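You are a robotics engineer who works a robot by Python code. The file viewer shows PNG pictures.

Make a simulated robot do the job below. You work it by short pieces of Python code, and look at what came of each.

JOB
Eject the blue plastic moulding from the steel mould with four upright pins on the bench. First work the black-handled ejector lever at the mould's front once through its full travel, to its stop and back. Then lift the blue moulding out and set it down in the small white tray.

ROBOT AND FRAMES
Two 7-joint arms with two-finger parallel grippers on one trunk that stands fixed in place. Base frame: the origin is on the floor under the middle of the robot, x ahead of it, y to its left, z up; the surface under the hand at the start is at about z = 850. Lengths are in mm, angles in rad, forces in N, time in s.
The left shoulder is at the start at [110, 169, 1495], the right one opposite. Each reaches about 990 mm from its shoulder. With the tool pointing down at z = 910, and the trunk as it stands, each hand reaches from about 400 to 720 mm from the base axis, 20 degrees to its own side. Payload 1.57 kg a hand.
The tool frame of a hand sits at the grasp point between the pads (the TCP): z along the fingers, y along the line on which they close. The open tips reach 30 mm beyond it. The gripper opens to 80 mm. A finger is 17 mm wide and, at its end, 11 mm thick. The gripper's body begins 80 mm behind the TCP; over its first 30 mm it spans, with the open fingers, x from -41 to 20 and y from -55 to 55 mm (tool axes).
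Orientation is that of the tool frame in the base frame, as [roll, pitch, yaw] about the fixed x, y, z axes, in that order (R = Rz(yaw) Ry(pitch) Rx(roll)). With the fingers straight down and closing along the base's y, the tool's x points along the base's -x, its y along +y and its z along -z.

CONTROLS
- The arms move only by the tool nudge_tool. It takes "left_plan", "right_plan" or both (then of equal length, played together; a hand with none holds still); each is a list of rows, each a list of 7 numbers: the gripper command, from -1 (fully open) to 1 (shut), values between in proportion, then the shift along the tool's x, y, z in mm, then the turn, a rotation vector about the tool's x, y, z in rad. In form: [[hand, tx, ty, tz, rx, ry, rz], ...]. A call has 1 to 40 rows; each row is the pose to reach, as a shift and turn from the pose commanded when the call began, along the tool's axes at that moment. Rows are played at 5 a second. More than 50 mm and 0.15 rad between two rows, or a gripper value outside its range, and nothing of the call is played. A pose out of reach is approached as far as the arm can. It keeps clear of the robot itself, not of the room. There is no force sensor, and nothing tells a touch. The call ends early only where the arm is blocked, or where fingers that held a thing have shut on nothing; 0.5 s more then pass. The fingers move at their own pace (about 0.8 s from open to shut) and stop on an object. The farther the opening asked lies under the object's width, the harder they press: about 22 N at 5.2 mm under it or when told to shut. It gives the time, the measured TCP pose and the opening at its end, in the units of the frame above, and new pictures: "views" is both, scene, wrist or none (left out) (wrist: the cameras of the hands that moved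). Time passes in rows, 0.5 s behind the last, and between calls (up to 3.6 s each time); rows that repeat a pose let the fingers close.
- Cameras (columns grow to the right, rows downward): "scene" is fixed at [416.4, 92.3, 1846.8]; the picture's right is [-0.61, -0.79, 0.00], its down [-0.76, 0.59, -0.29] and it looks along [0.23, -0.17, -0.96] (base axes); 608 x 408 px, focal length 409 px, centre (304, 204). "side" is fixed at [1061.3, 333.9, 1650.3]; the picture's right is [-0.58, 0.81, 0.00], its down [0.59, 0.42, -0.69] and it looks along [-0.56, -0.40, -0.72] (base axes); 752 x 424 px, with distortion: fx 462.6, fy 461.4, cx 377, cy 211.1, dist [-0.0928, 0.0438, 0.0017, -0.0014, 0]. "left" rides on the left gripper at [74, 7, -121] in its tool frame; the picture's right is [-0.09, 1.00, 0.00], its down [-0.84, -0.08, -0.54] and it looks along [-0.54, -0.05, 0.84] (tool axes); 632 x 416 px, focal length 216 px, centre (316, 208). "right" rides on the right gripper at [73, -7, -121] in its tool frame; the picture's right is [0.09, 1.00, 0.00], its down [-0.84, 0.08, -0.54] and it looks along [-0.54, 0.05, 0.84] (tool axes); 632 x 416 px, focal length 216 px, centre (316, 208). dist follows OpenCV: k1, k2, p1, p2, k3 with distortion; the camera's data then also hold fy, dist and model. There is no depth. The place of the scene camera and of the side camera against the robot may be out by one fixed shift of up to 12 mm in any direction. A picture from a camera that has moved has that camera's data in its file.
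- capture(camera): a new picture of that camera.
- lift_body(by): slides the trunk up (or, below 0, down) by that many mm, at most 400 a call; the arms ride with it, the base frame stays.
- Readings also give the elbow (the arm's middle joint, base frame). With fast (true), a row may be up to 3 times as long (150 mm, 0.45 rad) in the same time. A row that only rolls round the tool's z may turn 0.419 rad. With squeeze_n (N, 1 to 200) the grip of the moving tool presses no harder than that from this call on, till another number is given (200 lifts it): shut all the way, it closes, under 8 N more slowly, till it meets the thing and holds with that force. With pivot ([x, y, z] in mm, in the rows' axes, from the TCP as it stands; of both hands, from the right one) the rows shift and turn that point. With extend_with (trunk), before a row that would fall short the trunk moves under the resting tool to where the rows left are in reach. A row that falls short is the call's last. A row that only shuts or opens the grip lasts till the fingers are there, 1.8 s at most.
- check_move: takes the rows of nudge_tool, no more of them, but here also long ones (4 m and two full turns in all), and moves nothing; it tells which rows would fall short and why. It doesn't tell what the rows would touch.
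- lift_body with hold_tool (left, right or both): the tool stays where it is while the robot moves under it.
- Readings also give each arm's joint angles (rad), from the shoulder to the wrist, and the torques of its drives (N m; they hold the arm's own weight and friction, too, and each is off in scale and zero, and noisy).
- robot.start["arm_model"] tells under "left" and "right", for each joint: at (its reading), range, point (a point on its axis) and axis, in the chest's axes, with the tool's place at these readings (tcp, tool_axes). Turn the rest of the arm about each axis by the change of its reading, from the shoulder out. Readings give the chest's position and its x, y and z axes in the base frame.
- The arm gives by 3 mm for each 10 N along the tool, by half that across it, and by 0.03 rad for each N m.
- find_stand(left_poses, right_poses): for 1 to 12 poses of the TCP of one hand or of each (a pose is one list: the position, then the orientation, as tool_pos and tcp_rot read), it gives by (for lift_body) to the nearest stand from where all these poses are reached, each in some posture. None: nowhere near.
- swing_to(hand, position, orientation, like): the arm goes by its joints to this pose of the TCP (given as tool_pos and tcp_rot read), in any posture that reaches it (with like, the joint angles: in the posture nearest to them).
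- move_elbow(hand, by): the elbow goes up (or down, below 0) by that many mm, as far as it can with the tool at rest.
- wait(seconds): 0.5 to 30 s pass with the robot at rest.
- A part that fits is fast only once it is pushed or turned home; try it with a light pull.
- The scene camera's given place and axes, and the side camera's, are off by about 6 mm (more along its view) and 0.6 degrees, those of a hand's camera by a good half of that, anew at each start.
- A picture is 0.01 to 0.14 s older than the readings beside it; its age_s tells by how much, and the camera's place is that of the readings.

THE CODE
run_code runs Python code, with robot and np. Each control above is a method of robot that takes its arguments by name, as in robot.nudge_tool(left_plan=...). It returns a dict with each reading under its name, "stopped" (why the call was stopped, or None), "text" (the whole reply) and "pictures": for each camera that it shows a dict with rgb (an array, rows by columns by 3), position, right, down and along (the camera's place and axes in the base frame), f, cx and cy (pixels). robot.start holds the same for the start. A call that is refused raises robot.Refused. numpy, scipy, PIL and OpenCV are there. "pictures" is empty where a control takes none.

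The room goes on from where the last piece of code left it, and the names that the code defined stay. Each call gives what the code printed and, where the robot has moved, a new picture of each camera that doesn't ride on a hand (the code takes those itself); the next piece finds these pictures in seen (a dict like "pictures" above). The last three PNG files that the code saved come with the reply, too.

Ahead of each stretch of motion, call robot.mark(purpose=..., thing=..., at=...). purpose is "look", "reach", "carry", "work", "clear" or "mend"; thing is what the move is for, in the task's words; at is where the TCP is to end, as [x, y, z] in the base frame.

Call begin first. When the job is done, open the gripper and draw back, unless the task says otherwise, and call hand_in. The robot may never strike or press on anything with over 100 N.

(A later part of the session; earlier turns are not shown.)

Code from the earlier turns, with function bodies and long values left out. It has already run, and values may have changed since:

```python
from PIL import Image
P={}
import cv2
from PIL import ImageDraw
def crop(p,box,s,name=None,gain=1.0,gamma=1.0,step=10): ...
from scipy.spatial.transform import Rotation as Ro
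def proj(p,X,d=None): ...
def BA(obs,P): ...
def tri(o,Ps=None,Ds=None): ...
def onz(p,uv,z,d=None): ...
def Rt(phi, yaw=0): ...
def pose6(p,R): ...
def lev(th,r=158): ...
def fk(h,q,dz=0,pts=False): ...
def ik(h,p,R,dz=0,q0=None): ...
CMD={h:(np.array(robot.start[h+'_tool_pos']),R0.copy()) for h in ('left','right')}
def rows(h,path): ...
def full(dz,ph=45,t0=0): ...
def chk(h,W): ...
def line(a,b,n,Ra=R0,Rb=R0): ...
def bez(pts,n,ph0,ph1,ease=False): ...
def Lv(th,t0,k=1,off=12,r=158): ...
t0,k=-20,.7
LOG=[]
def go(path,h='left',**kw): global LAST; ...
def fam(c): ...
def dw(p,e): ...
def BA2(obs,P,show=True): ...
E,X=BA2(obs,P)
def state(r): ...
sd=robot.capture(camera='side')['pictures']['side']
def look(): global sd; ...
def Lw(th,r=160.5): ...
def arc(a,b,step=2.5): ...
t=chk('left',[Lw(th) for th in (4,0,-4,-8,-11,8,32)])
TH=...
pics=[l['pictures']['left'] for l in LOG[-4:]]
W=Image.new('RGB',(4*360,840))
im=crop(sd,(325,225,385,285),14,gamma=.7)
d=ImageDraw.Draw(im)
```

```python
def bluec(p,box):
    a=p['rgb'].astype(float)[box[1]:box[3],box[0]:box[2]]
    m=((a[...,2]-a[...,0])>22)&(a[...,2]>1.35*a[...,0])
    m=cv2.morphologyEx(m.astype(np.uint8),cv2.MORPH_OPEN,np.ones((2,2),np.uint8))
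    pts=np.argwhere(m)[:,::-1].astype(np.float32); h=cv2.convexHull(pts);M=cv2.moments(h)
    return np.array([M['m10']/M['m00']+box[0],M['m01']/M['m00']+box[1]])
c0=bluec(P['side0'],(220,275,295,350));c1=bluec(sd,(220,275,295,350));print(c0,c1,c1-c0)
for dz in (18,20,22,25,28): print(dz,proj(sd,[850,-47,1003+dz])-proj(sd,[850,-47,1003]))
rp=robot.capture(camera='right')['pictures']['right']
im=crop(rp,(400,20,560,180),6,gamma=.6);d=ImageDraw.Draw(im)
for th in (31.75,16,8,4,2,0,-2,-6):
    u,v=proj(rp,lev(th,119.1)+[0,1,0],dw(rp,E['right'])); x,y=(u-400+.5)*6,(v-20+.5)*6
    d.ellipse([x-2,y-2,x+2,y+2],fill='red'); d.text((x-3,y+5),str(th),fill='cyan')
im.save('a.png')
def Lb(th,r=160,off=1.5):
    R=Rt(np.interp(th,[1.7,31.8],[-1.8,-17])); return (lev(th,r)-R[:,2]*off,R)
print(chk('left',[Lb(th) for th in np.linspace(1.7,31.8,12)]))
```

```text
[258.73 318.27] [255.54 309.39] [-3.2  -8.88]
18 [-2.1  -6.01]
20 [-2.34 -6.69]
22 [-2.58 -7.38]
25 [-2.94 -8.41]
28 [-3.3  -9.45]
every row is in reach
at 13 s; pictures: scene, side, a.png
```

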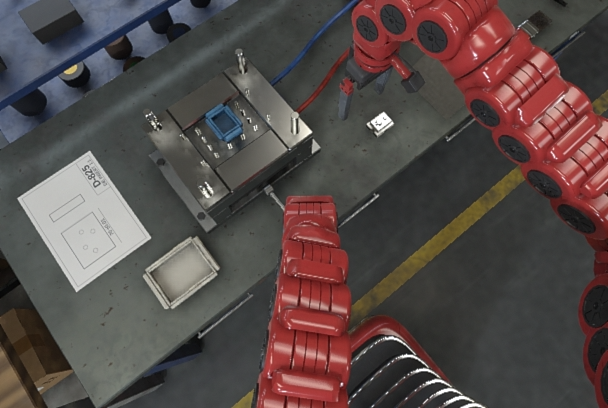

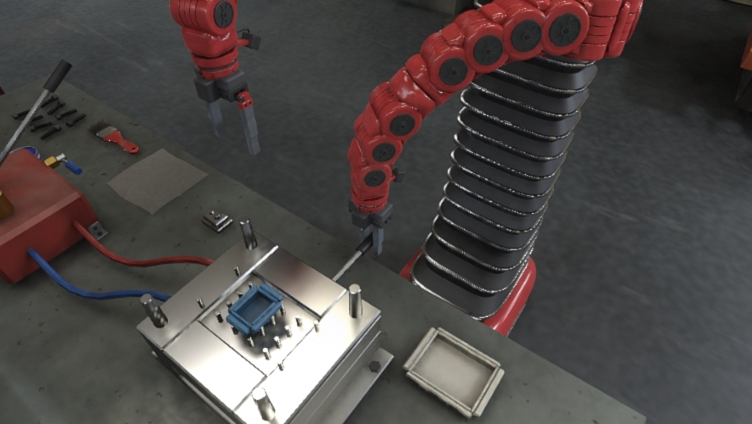

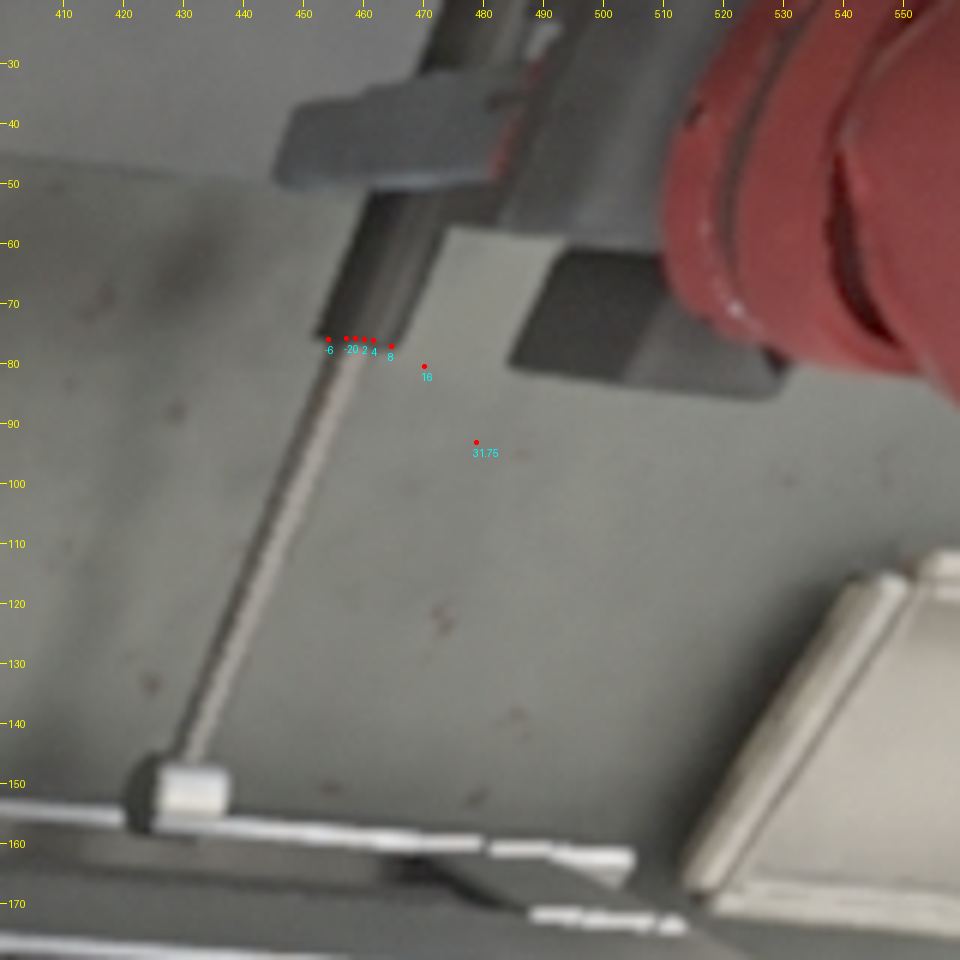

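```python
lp=robot.capture(camera='left')['pictures']['left'];print(lp['position'],LAST['pictures']['left']['position'])
def Jac(q):
    p0,Ra=fk('left',q);J=np.zeros((6,7))
    for i in range(7):
        d=np.array(q,float);d[i]+=1e-4;p,R=fk('left',d)
        J[:3,i]=(p-p0)/1e-4/1000;J[3:,i]=Ro.from_matrix(R@Ra.T).as_rotvec()/1e-4
    return J
for l in LOG:
    q=l['left_joint angles'];J=Jac(q);tau=np.array(l['left_joint torques'])-np.array(LOG[0]['left_joint torques'])
    F=np.linalg.lstsq(-J[:3].T,tau,rcond=None)[0]
    print(l['t'],F,tau+J[:3].T@F)
print(J[:3])
W=Image.new('RGB',(720,840));W.paste(crop(LAST['pictures']['left'],(290,140,350,280),6,gamma=.6),(0,0));W.paste(crop(lp,(290,140,350,280),6,gamma=.6),(360,0));W.save('a.png')
```

```text
[ 475.3  -42.8 1025. ] [ 475.3  -42.8 1025. ]
4.2 [0. 0. 0.] [0. 0. 0. 0. 0. 0. 0.]
6.3 [-1.12 -4.12  0.8 ] [ 0.14 -0.02 -0.01  0.02  0.18 -0.04 -0.05]
7.5 [ 5.3  -2.47  9.88] [-0.72  0.04  1.08 -0.34  0.2   0.55  0.03]
8.8 [ 3.48 -7.28 16.37] [-1.06 -0.32  2.64 -0.41  0.92  0.32  0.06]
10.2 [ -3.56 -10.8   23.65] [-1.77 -0.76  4.08 -0.78  1.5   0.53  0.  ]
11.4 [ 0.31 -7.26 25.92] [-2.29 -0.22  2.49 -0.86  0.84  1.06  0.14]
12.6 [-1.24 -8.86 33.5 ] [-2.58  0.35  1.27 -1.49  0.89  2.56  0.08]
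[[ 0.19  0.95  0.44  1.04 -0.16  0.5  -0.  ]
 [ 0.37  0.23  0.25 -1.18 -0.2  -0.4  -0.  ]
 [ 0.    0.7   0.08  0.21  0.   -0.01  0.  ]]
at 13 s; pictures: a.png
```

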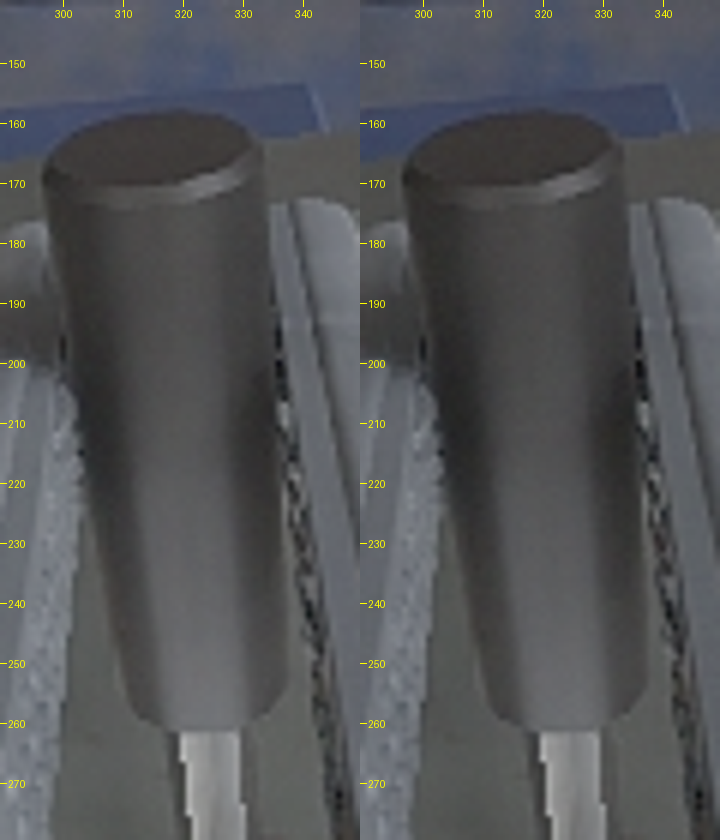

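```python
us=np.linspace(0,1,13)[1:]; ths=-1.2+(32.0+1.2)*(0.5*us+0.5*(3*us**2-2*us**3))
path=[(1,)+Lb(th) for th in ths]
print(CMD['left'][0],path[0][1],chk('left',[p[1:] for p in path]))
robot.mark(purpose='work',thing='black-handled ejector lever',at=path[-1][1].tolist())
r=go(path); look()
```

```text
[545.99 -49.   896.81] [545.55 -49.   901.72] every row is in reach
t: 15.3
left_tool_pos: [569.5, -49.0, 981.6]
left_tcp_rot: [-3.141, -0.288, 3.14]
left_gripper_width: 20.9
left_joint angles: [0.159, 0.531, -0.372, -0.066, 0.171, -0.52, 0.56]
left_joint torques: [-0.15, 22.59, 0.55, 7.25, 0.76, -1.78, 0.18]
left_elbow: [491.5, 55.5, 1312.4]
right_tool_pos: [662.8, -264.5, 1165.5]
right_tcp_rot: [3.14, -0.003, 3.14]
right_gripper_width: 80.1
right_joint angles: [0.983, 0.595, -0.527, 0.063, 0.199, -0.641, 0.133]
right_joint torques: [-0.8, 7.37, 1.39, 5.26, 0.01, -0.12, -0.04]
right_elbow: [464.7, -287.8, 1407.4]
left joints allow a turn about the tool's z of: [3.491, -2.618]
trunk travel left (down, up): [-809.0, 81.0]
chest position: [6.3, -2.0, 1409.3]
chest axes: [[1.0, 0.0001, -0.0043], [-0.0001, 1.0, 0.0012], [0.0043, -0.0012, 1.0]]
stopped None err [-0.75  0.   -3.42] [-0.03 -0.5  -0.08]
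at 15 s; pictures: scene, side, a.png, b.png
```

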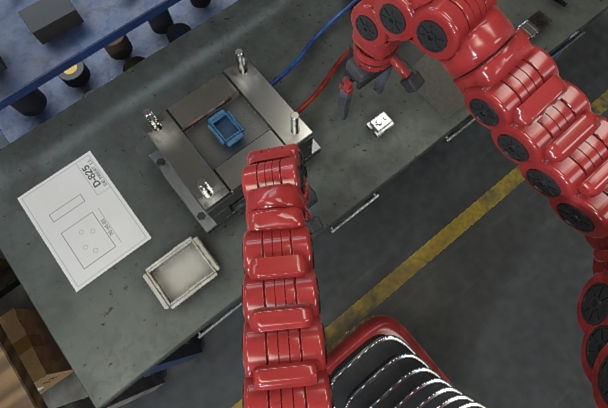

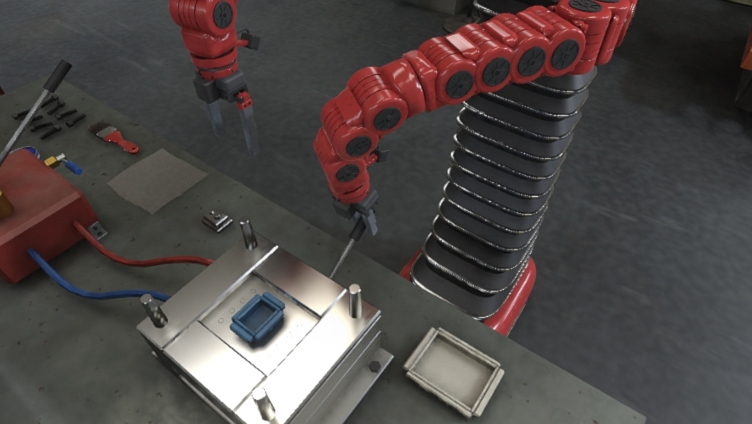

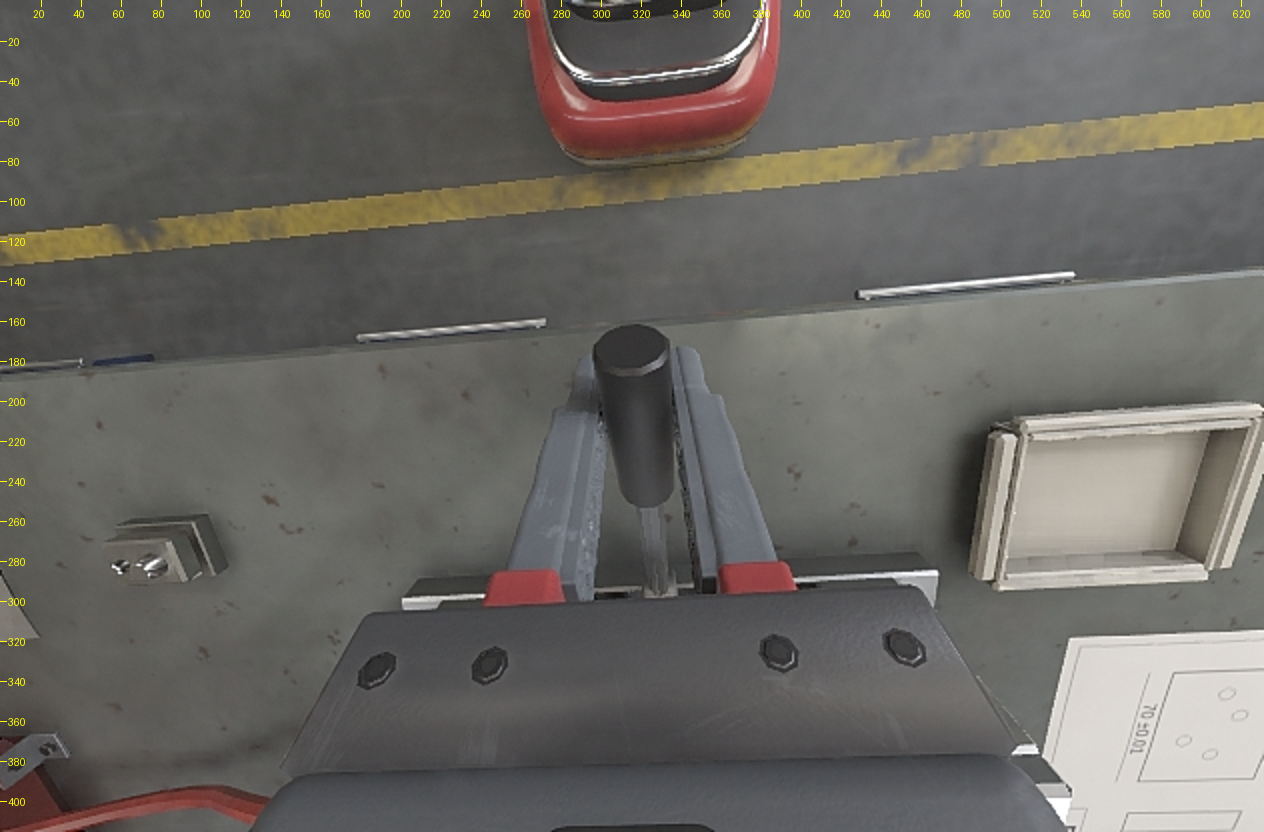

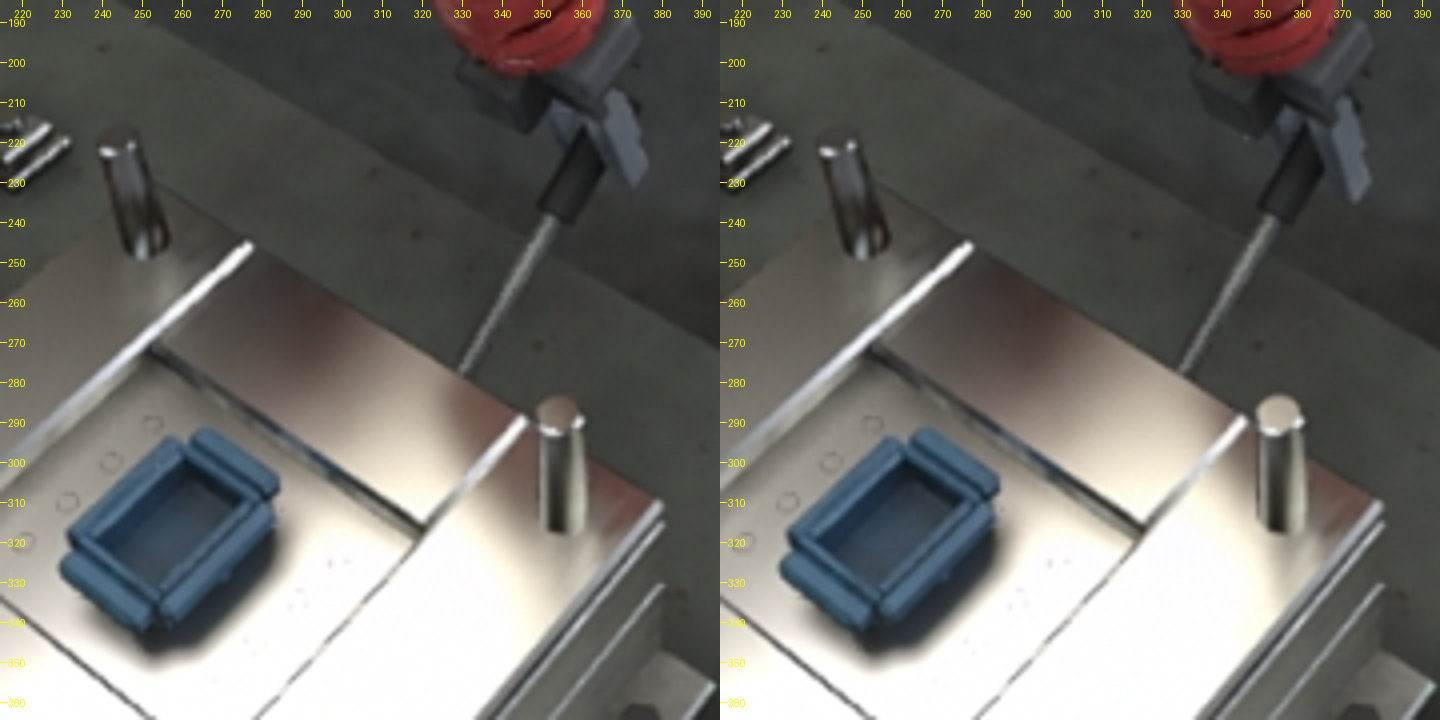

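```python
print(bluec(sd,(220,275,295,350))-c0)
dS=dw(sd,E['side'])
for z in (975,980,985,990): 
    a=onz(sd,(252.7,291),z,dS);b=onz(sd,(298.7,324.7),z,dS);c=onz(sd,(220,319.7),z,dS);print(z,a,b,c,(b+c)/2)
p0=CMD['left'][0]
for ph in (42,45,48):
    G=np.array([848,-47.5,1001.])-Rt(ph)[:,2]*16
    pre=G-Rt(ph)[:,2]*60
    W=bez([p0,p0+[35,0,115],pre+[-70,0,45],pre],16,-17,ph,ease=True)
    print(ph,G,chk('left',W))
    for dx in (0,5,10): print('   ',dx,chk('left',W+[(G+[dx,0,0],Rt(ph)),(G+[dx,0,30],Rt(ph))]))
for p,R in W: print(p,p+R[:,2]*30,p+R@np.array([74,7,-121]))
```

```text
[-0.11 -0.16]
975 [ 810.55 -106.85  975.  ] [812.13   2.53 975.  ] [ 883.19 -109.29  975.  ] [847.66 -53.38 975.  ]
980 [ 812.33 -103.6   980.  ] [813.9    4.98 980.  ] [ 884.44 -106.01  980.  ] [849.17 -50.52 980.  ]
985 [ 814.12 -100.34  985.  ] [815.68   7.42 985.  ] [ 885.68 -102.73  985.  ] [850.68 -47.66 985.  ]
990 [815.91 -97.08 990.  ] [817.45   9.87 990.  ] [886.93 -99.46 990.  ] [852.19 -44.79 990.  ]
42 [ 837.29  -47.5  1012.89] every row is in reach
    0 every row is in reach
    5 left hand would fall short: row 17 (row 17: the arm can't take that pose from this posture; short by 7.0 mm and 0.0 rad; another posture of the arm reaches the last pose; with extend_with the robot looks for a place from which the
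    10 left hand would fall short: row 17, 18 (row 17: the arm can't take that pose from this posture; short by 12.0 mm and 0.0 rad; the last pose is in reach with the trunk moved by -50.0 mm; with extend_with the robot looks for a place
45 [ 836.69  -47.5  1012.31] every row is in reach
    0 every row is in reach
    5 every row is in reach
    10 left hand would fall short: row 17 (row 17: the arm can't take that pose from this posture; short by 4.0 mm and 0.0 rad; another posture of the arm reaches the last pose; with extend_with the robot looks for a place from which the
48 [ 836.11  -47.5  1011.71] every row is in reach
    0 every row is in reach
    5 every row is in reach
    10 every row is in reach
[572.72 -49.   992.56] [564.9 -49.  963.6] [ 532.81  -42.   1128.67]
[ 576.91  -48.99 1003.34] [570.5  -48.99 974.03] [ 530.49  -41.99 1137.36]
[ 583.32  -48.96 1016.53] [578.72 -48.96 986.89] [ 528.79  -41.96 1147.46]
[ 592.53  -48.9  1031.12] [ 590.06  -48.9  1001.23] [ 528.71  -41.9  1157.79]
[ 605.04  -48.8  1045.84] [ 604.99  -48.8  1015.84] [ 531.23  -41.8  1166.96]
[ 621.04  -48.67 1059.23] [ 623.6   -48.67 1029.34] [ 536.97  -41.67 1173.47]
[ 640.14  -48.5  1069.92] [ 645.42  -48.5  1040.39] [ 546.    -41.5  1176.01]
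[ 661.38  -48.31 1077.07] [ 669.4   -48.31 1048.16] [ 557.74  -41.31 1173.9 ]
[ 683.54  -48.11 1080.49] [ 694.22  -48.11 1052.45] [ 571.3   -41.11 1167.2 ]
[ 705.45  -47.93 1080.53] [ 718.65  -47.93 1053.59] [ 585.76  -40.93 1156.63]
[ 726.15  -47.78 1077.86] [ 741.65  -47.78 1052.17] [ 600.3   -40.78 1143.26]
[ 744.92  -47.66 1073.24] [ 762.43  -47.66 1048.88] [ 614.21  -40.66 1128.3 ]
[ 761.2   -47.57 1067.51] [ 780.41  -47.57 1044.47] [ 626.86  -40.57 1113.02]
[ 774.57  -47.53 1061.48] [ 795.16  -47.53 1039.66] [ 637.7   -40.53 1098.69]
[ 784.75  -47.5  1055.99] [ 806.37  -47.5  1035.19] [ 646.25  -40.5  1086.56]
[ 791.52  -47.5  1051.85] [ 813.82  -47.5  1031.78] [ 652.08  -40.5  1077.83]
at 15 s; pictures: scene, side
```

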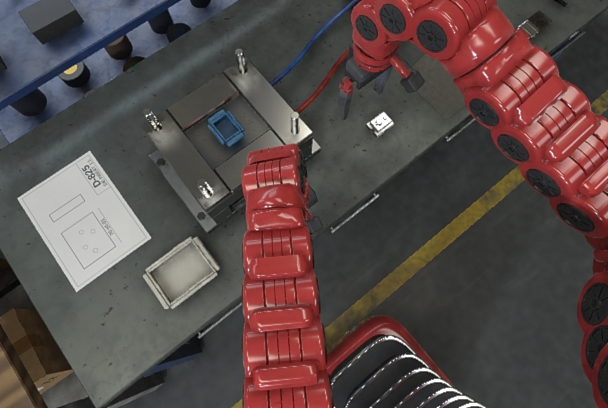

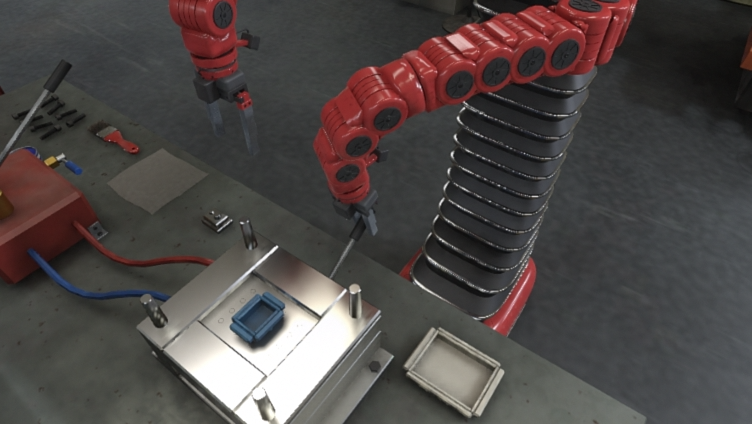

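```python
ph=45;RG=Rt(ph);G=np.array([835,-47.8,1016.5]);pre=G-RG[:,2]*55
W=bez([p0,p0+[35,0,110],pre+[-70,0,40],pre],16,-17,ph,ease=True)
t=chk('left',W+[(G,RG)]);print(t)
if 'every row' in t:
    robot.mark(purpose='reach',thing='blue plastic moulding',at=G.tolist())
    r=go([(-0.2,)+CMD['left']]+[(max(-1,-0.2-0.1*(i+1)),p,R) for i,(p,R) in enumerate(W)])
    P['l4']=robot.capture(camera='left')['pictures']['left']; crop(P['l4'],(0,0,632,416),2,'a.png',gamma=.8,step=20)
```

```text
every row is in reach
t: 19.6
left_tool_pos: [796.9, -49.6, 1056.4]
left_tcp_rot: [3.14, 0.78, -3.137]
left_gripper_width: 79.6
left_joint angles: [0.325, 0.541, -0.517, -0.091, -0.698, -0.243, 1.136]
left_joint torques: [-0.56, 11.18, 0.34, 2.32, -0.61, 0.28, 0.21]
left_elbow: [471.7, 54.6, 1309.9]
right_tool_pos: [662.3, -264.0, 1165.7]
right_tcp_rot: [-3.141, -0.003, 3.14]
right_gripper_width: 80.1
right_joint angles: [0.977, 0.593, -0.524, 0.066, 0.195, -0.644, 0.133]
right_joint torques: [-0.86, 7.39, 1.87, 5.48, 0.01, -0.12, -0.04]
right_elbow: [464.8, -288.3, 1404.9]
left joints allow a turn about the tool's z of: [4.712, -2.443]
trunk travel left (down, up): [-809.0, 81.0]
chest position: [5.0, -0.7, 1407.2]
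chest axes: [[1.0, 0.0001, -0.0036], [-0.0001, 1.0, 0.0008], [0.0036, -0.0008, 1.0]]
stopped None err [ 0.79 -1.8   1.01] [0.06 0.31 0.33]
at 20 s; pictures: scene, side, a.png
```

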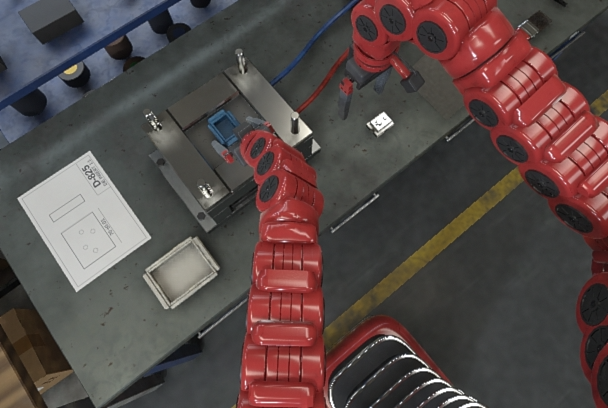

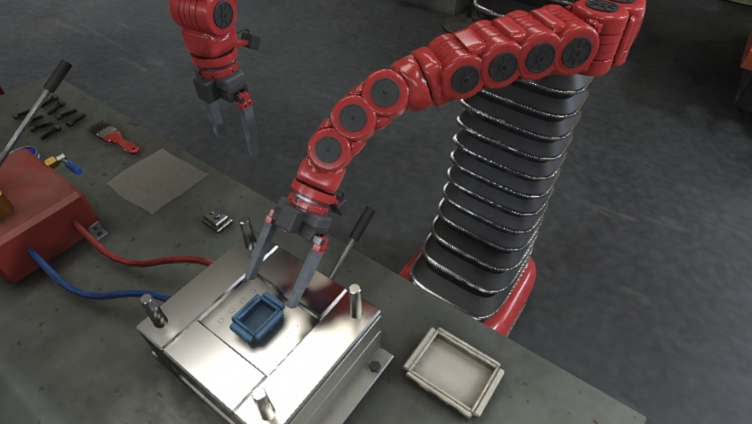

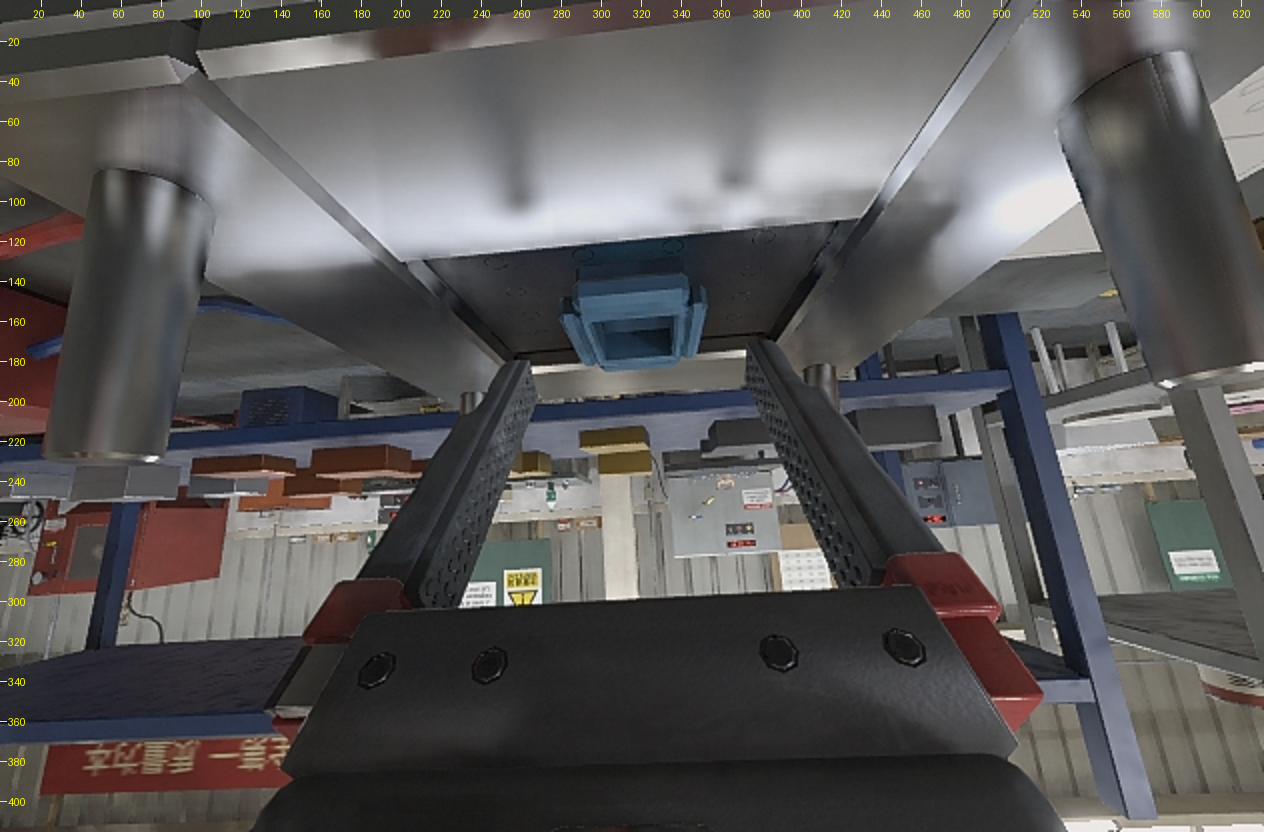

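```python
p=P['l4'];dL=dw(p,E['left'])
box=(235,105,395,195);im=crop(p,box,8,gamma=.6);d=ImageDraw.Draw(im)
def dot(Xw,lab,col='red'):
    u,v=proj(p,Xw,dL);x,y=(u-box[0]+.5)*8,(v-box[1]+.5)*8;d.ellipse([x-3,y-3,x+3,y+3],fill=col);d.text((x+5,y-5),lab,fill='cyan')
for x in (820.5,878.5):
    for y in (-69,-25): dot([x,y,1006],'top');dot([x,y,985],'bot','orange')
for y in (-101.5,-65.5,-29.5,6.5): dot([814.5,y,985],'pin','lime')
im.save('a.png')
for z in (982,985,988): print(z,onz(p,(247.3,130),z,dL),onz(p,(381,117.5),z,dL))
PP=dict(l4=p,side=P['side']);DD=dict(l4=dL,side=dS)
print(tri(dict(l4=(247.3,130),side=(252.7,291)),PP,DD),tri(dict(l4=(381,117.5),side=(298.7,324.7)),PP,DD))
W=Image.new('RGB',(1440,720));W.paste(crop(P['side'],(215,185,395,365),4),(0,0));W.paste(crop(seen['side'],(215,185,395,365),4),(720,0));W.save('b.png')
```

```text
982 [ 815.45 -102.43  982.  ] [815.03   5.81 982.  ]
985 [ 810.96 -100.67  985.  ] [810.56   4.44 985.  ]
988 [806.47 -98.92 988.  ] [806.08   3.06 988.  ]
(array([ 813.48, -101.63,  983.29]), array([ 0. , -0. , -0.1, -0.1])) (array([814.76,   5.78, 982.16]), array([ 0.1, -0. , -0.2, -0. ]))
at 20 s; pictures: a.png, b.png
```

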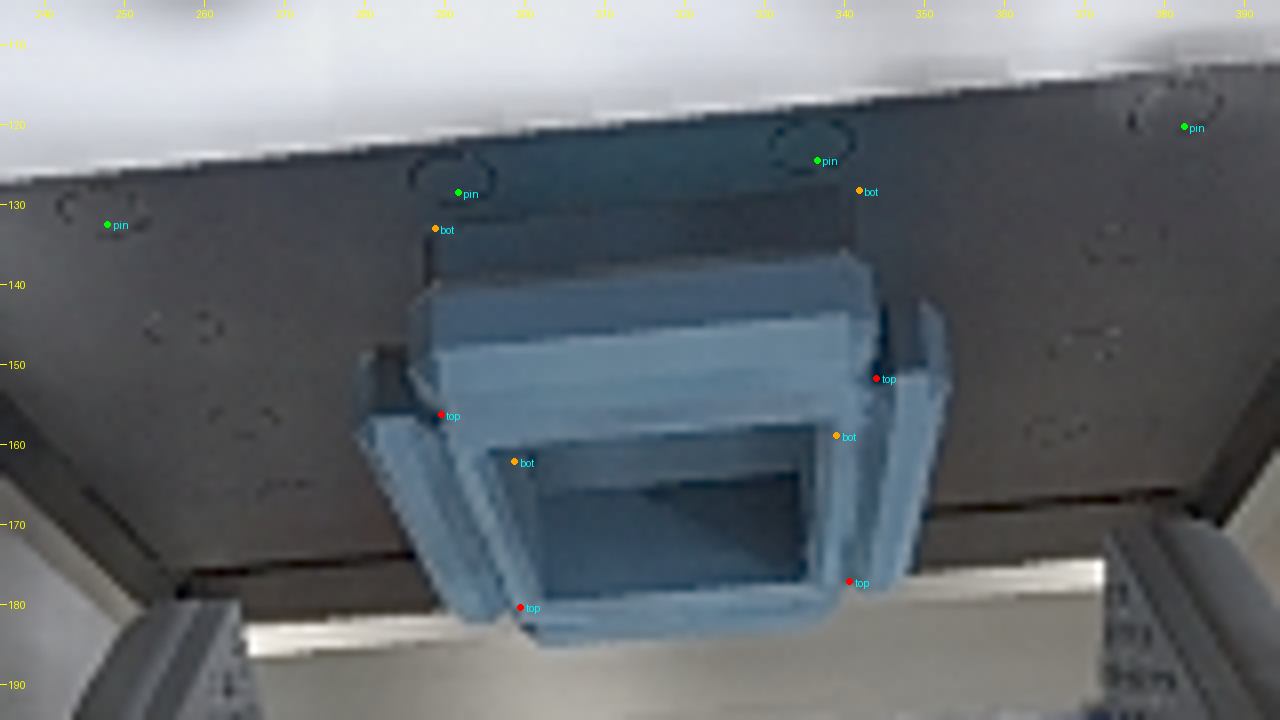

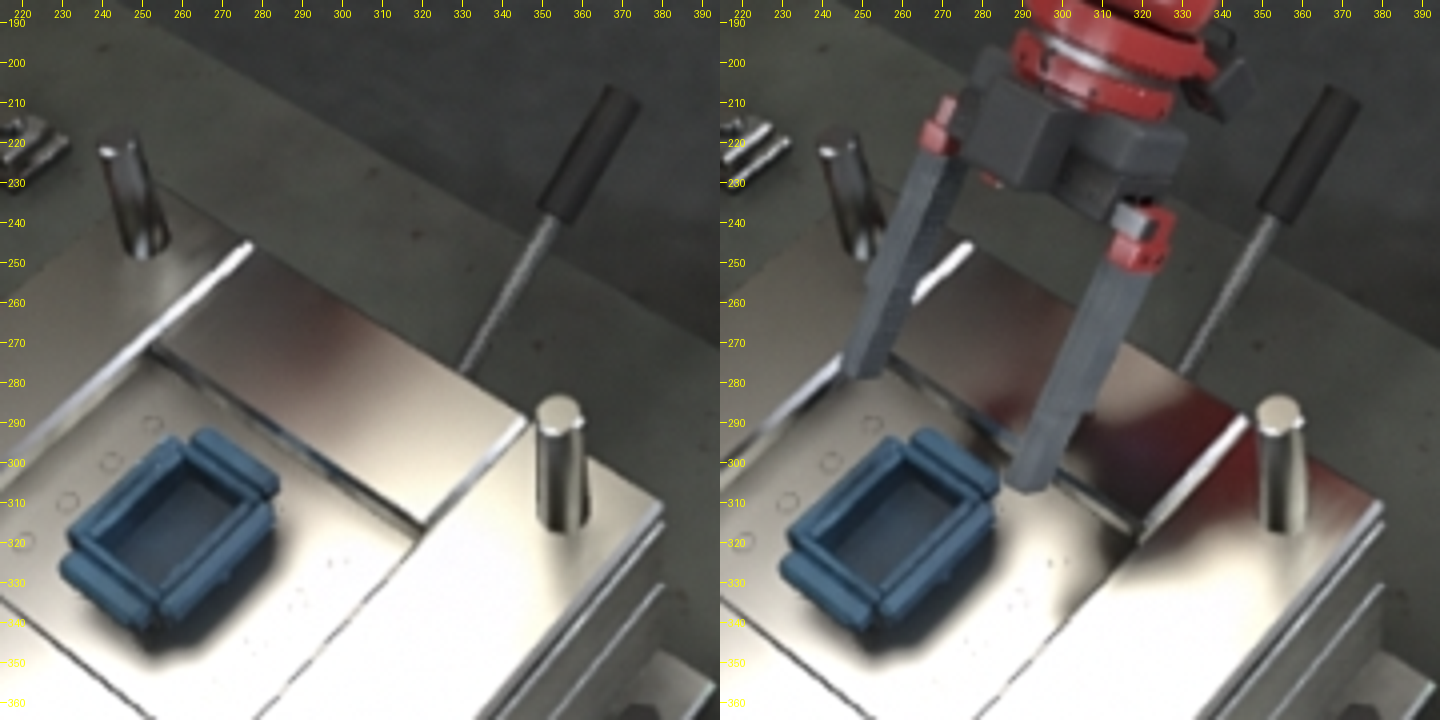

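```python
G=np.array([834.5,-47.6,1015.]);p0=CMD['left'][0]
path=[(-1,p0+(G-p0)*u,RG) for u in (.18,.45,.72,.92,1)]+[(1,G,RG)]
t=chk('left',[p[1:] for p in path]);print(t)
if 'every row' in t:
    robot.mark(purpose='reach',thing='blue plastic moulding',at=G.tolist())
    r=go(path,squeeze_n=16); look(); P['l5']=r['pictures']['left']
```

```text
every row is in reach
t: 23.9
left_tool_pos: [833.6, -49.3, 1016.5]
left_tcp_rot: [3.139, 0.779, -3.139]
left_gripper_width: 44.6
left_joint angles: [-0.094, 0.483, -0.202, -0.051, -0.675, -0.213, 0.906]
left_joint torques: [-0.61, 15.86, 0.02, 2.29, -0.49, 0.3, 0.24]
left_elbow: [496.2, 28.7, 1267.6]
right_tool_pos: [662.3, -264.1, 1165.7]
right_tcp_rot: [-3.141, -0.003, 3.14]
right_gripper_width: 80.1
right_joint angles: [0.977, 0.593, -0.524, 0.066, 0.195, -0.644, 0.133]
right_joint torques: [-0.06, 7.58, 1.49, 4.9, 0.0, -0.07, 0.0]
right_elbow: [463.6, -290.7, 1405.5]
left joints allow a turn about the tool's z of: [3.84, -2.443]
trunk travel left (down, up): [-809.0, 81.0]
chest position: [5.0, -0.9, 1407.2]
chest axes: [[1.0, 0.0, -0.0035], [0.0, 1.0, 0.001], [0.0035, -0.001, 1.0]]
stopped None err [-0.9 -1.7  1.5] [0.1  0.37 0.25]
at 24 s; pictures: scene, side, a.png, b.png
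```

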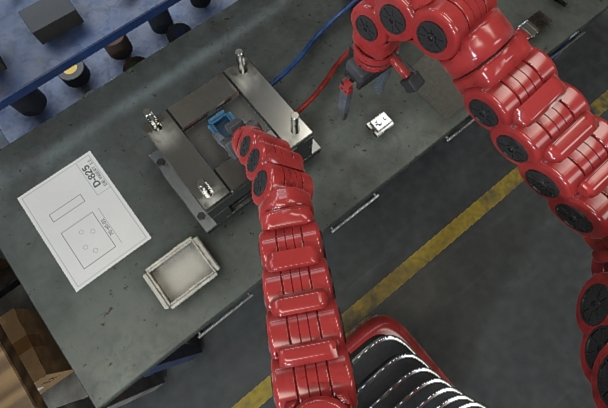

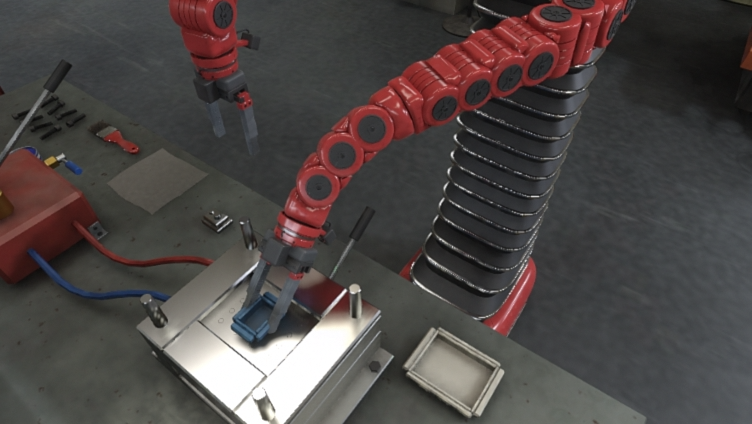

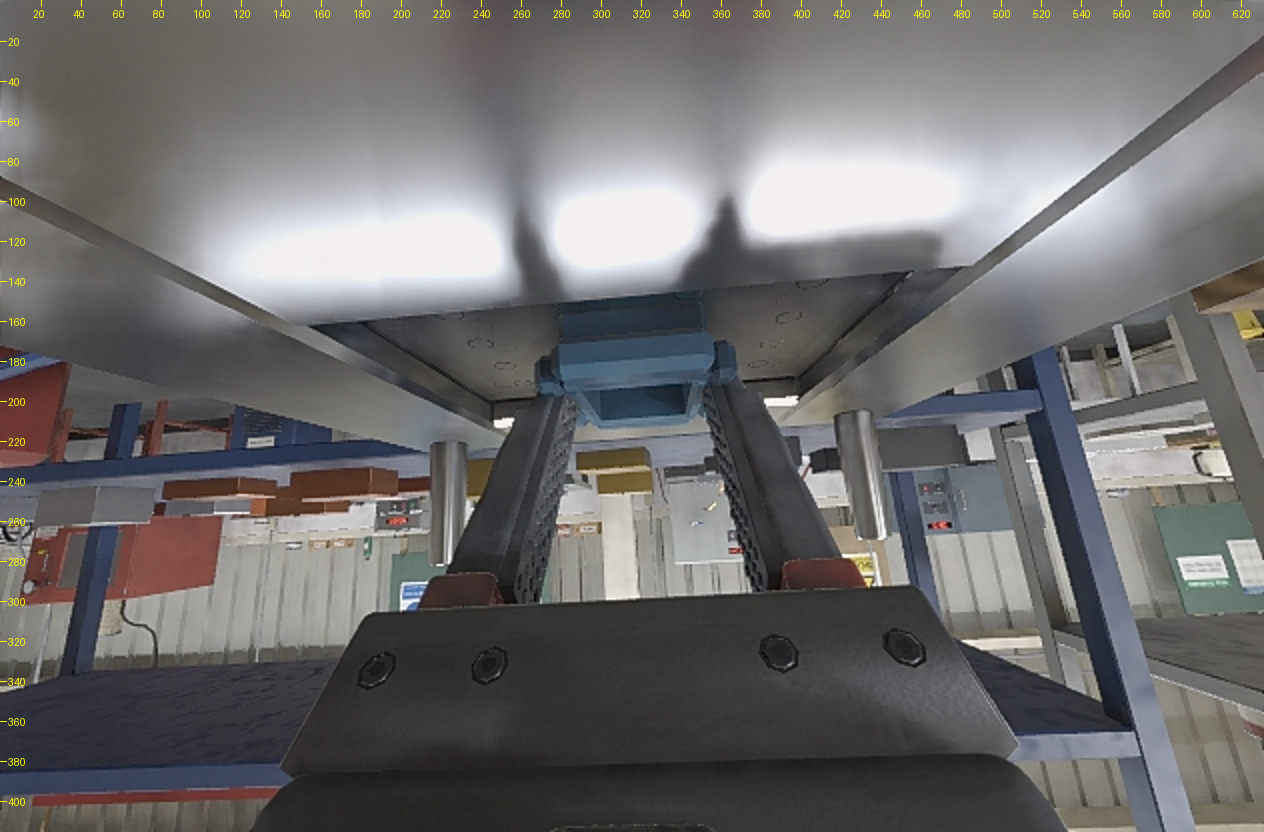

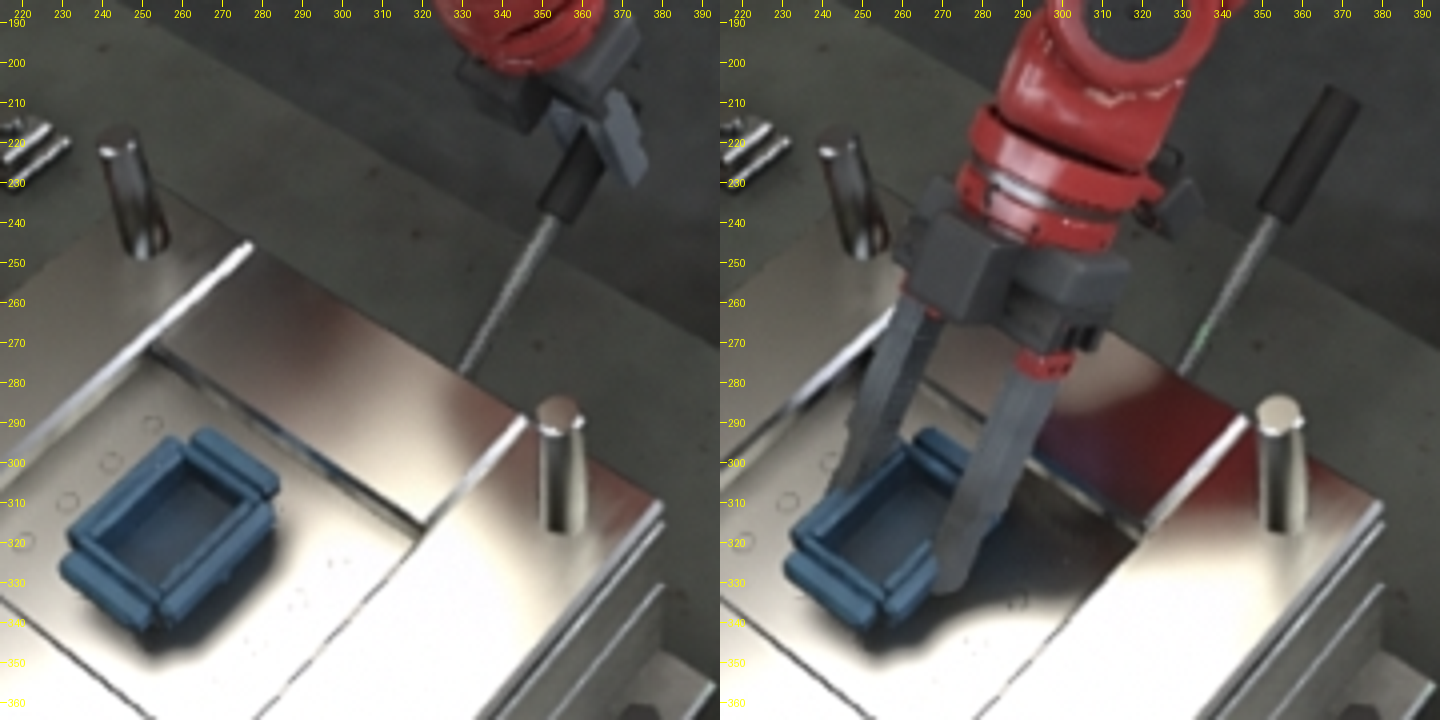

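```python
DD={c:dw(P[c],E[fam(c)]) for c in P}
print(tri(dict(l1=(550,251),left=(355.5,138.5),right=(571,167)),P,DD))
print(tri(dict(l1=(550,251),l2=(583.5,276),left=(355.5,138.5),right=(571,167)),P,DD))
TC=(X['tFR']+X['tFL']+X['tBL']+X['tBR'])/4;print(TC)
T=np.array([TC[0]-16,TC[1],884.]);above=T+[0,0,35]
up=G+[-2,0,24]
def clear(W):
    m=1e9;m2=1e9
    for p,R in W:
        pts=[p+[16+a,b,c] for a in(-40,0,40) for b in(-34,34) for c in(-33,-10)]+[p+R@np.array([a,b,c]) for a in(-41,20) for b in(-55,55) for c in(-80,-110)]
        for q in pts:
            m=min(m,np.hypot(max(0,np.hypot(q[0]-749.5,q[1]-73)-11),max(0,q[2]-1067)))
            m2=min(m2,np.linalg.norm(np.maximum(0,[721-q[0],q[1]-103,q[2]-996])))
    return m,m2
for ctrl in ([[815,-47,1100],[640,-60,1095],[625,140,1080],[T[0],T[1],1010]],[[820,-47,1120],[690,-20,1150],[660,170,1130],[T[0],T[1],1030]],[[815,-47,1090],[640,-70,1075],[610,140,1050],[T[0],T[1],1000]]):
    W=bez([up]+ctrl+[above],22,45,45,ease=True)
    print(clear(bez([up]+ctrl+[above],100,45,45)[3:]),chk('left',[(up,RG)]+W+[(T,RG)]))
```

```text
(array([723.75, 291.02, 856.  ]), array([ 0.4, -0.1, -0.1,  0.2, -0.4, -0.3]))
(array([723.5 , 291.49, 855.32]), array([ 0.3, -0.5, -0. ,  0.6,  0.1, -0.1, -0.4, -0.5]))
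[679.45 232.43 870.05]
(np.float64(0.0), np.float64(15.479583892850144)) every row is in reach
(np.float64(0.0), np.float64(28.802472086440048)) every row is in reach
(np.float64(3.0639506823671603), np.float64(13.724173952863097)) every row is in reach
at 24 s; pictures: scene, side
```

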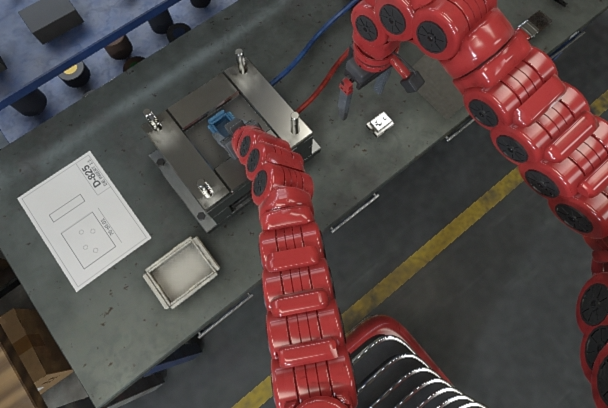

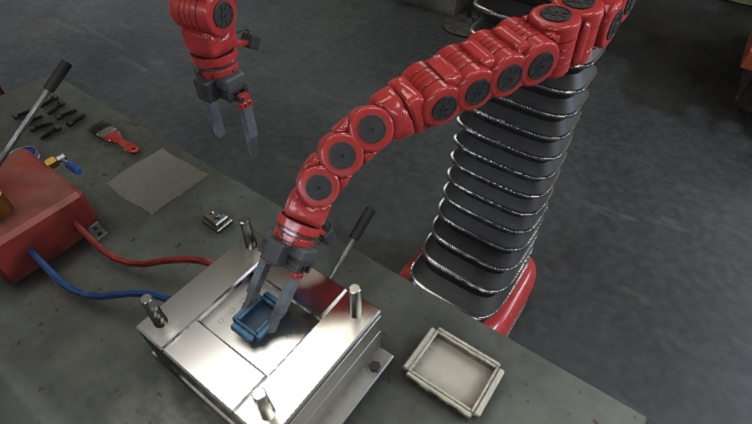

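```python
T=np.array([TC[0]-16,TC[1],887.]);above=T+[0,0,30];up=G+[-2,0,26]
C=[[[825,-47,1140],[720,-60,1190],[650,120,1200],[T[0],T[1]+10,1100],[T[0],T[1],1000]],
[[825,-47,1130],[700,-80,1150],[620,40,1170],[T[0]-10,T[1],1090],[T[0],T[1],1000]],
[[825,-47,1110],[680,-90,1110],[590,0,1120],[T[0]-20,T[1],1070],[T[0],T[1],1000]]]
for ctrl in C:
    W=bez([up]+ctrl+[above],22,45,45,ease=True)
    print(clear(bez([up]+ctrl+[above],100,45,45)[5:]),max(p[2] for p,_ in W),chk('left',[(up,RG)]+W+[(T,RG)]))
```

```text
(np.float64(32.842297815954154), np.float64(44.87355575840252)) 1156.1024693550944 every row is in reach
(np.float64(20.10115644694798), np.float64(42.90621393090146)) 1132.541655330434 every row is in reach
(np.float64(16.78816317494051), np.float64(33.880400404498104)) 1100.5675807805094 every row is in reach
at 24 s; pictures: scene, side
```

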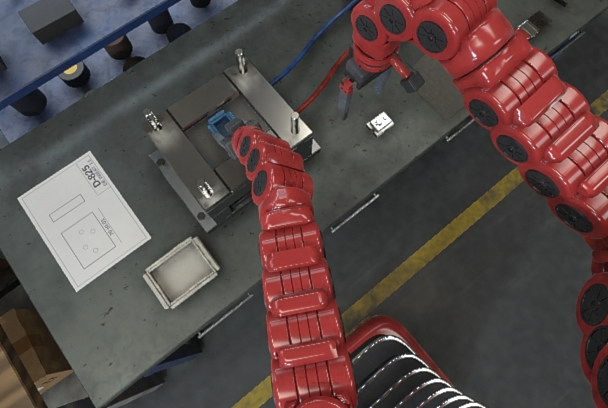

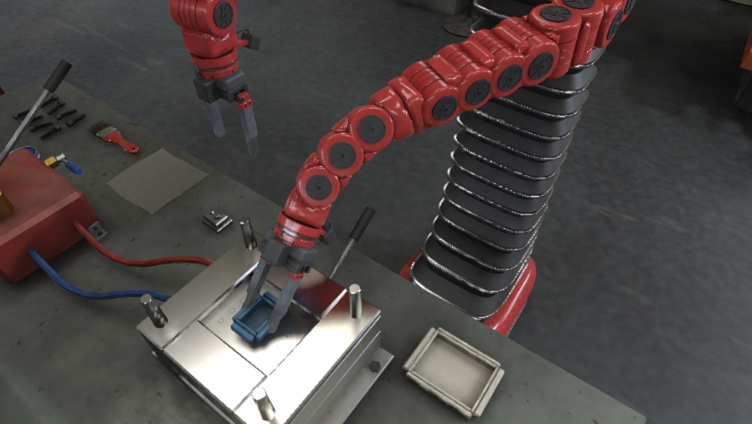

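```python
W=[(G+[0,0,5],RG),(G+[-1,0,14],RG),(up,RG)]+bez([up]+C[0]+[above],24,45,45,ease=True)
t=chk('left',W+[(T,RG)]);print(t)
if 'every row' in t:
    robot.mark(purpose='carry',thing='blue plastic moulding',at=T.tolist())
    r=go([(1,p,R) for p,R in W])
    P['l6']=robot.capture(camera='left')['pictures']['left'];crop(P['l6'],(0,0,632,416),2,'a.png',gamma=.8,step=20)
    sd=robot.capture(camera='side')['pictures']['side'];crop(sd,(385,290,535,424),6,'b.png')
```

```text
every row is in reach
t: 31.3
left_tool_pos: [663.6, 233.3, 919.0]
left_tcp_rot: [-3.14, 0.784, -3.14]
left_gripper_width: 44.6
left_joint angles: [0.625, 0.035, -0.456, 0.405, -0.401, -0.367, -0.756]
left_joint torques: [-0.28, 8.46, -4.97, 1.94, 0.83, 0.41, 0.23]
left_elbow: [319.4, 124.6, 1095.9]
right_tool_pos: [661.6, -263.9, 1165.9]
right_tcp_rot: [-3.141, -0.003, 3.14]
right_gripper_width: 80.1
right_joint angles: [0.974, 0.593, -0.524, 0.063, 0.194, -0.641, 0.131]
right_joint torques: [-0.5, 7.53, 1.45, 5.24, 0.01, -0.09, -0.01]
right_elbow: [466.4, -290.6, 1409.0]
left joints allow a turn about the tool's z of: [3.491, -3.84]
trunk travel left (down, up): [-809.0, 81.0]
chest position: [4.0, -1.5, 1409.0]
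chest axes: [[1.0, 0.0, -0.0029], [0.0, 1.0, 0.0005], [0.0029, -0.0005, 1.0]]
stopped None err [0.15 0.87 2.  ] [-0.06  0.08  0.03]
at 31 s; pictures: scene, side, a.png, b.png
```

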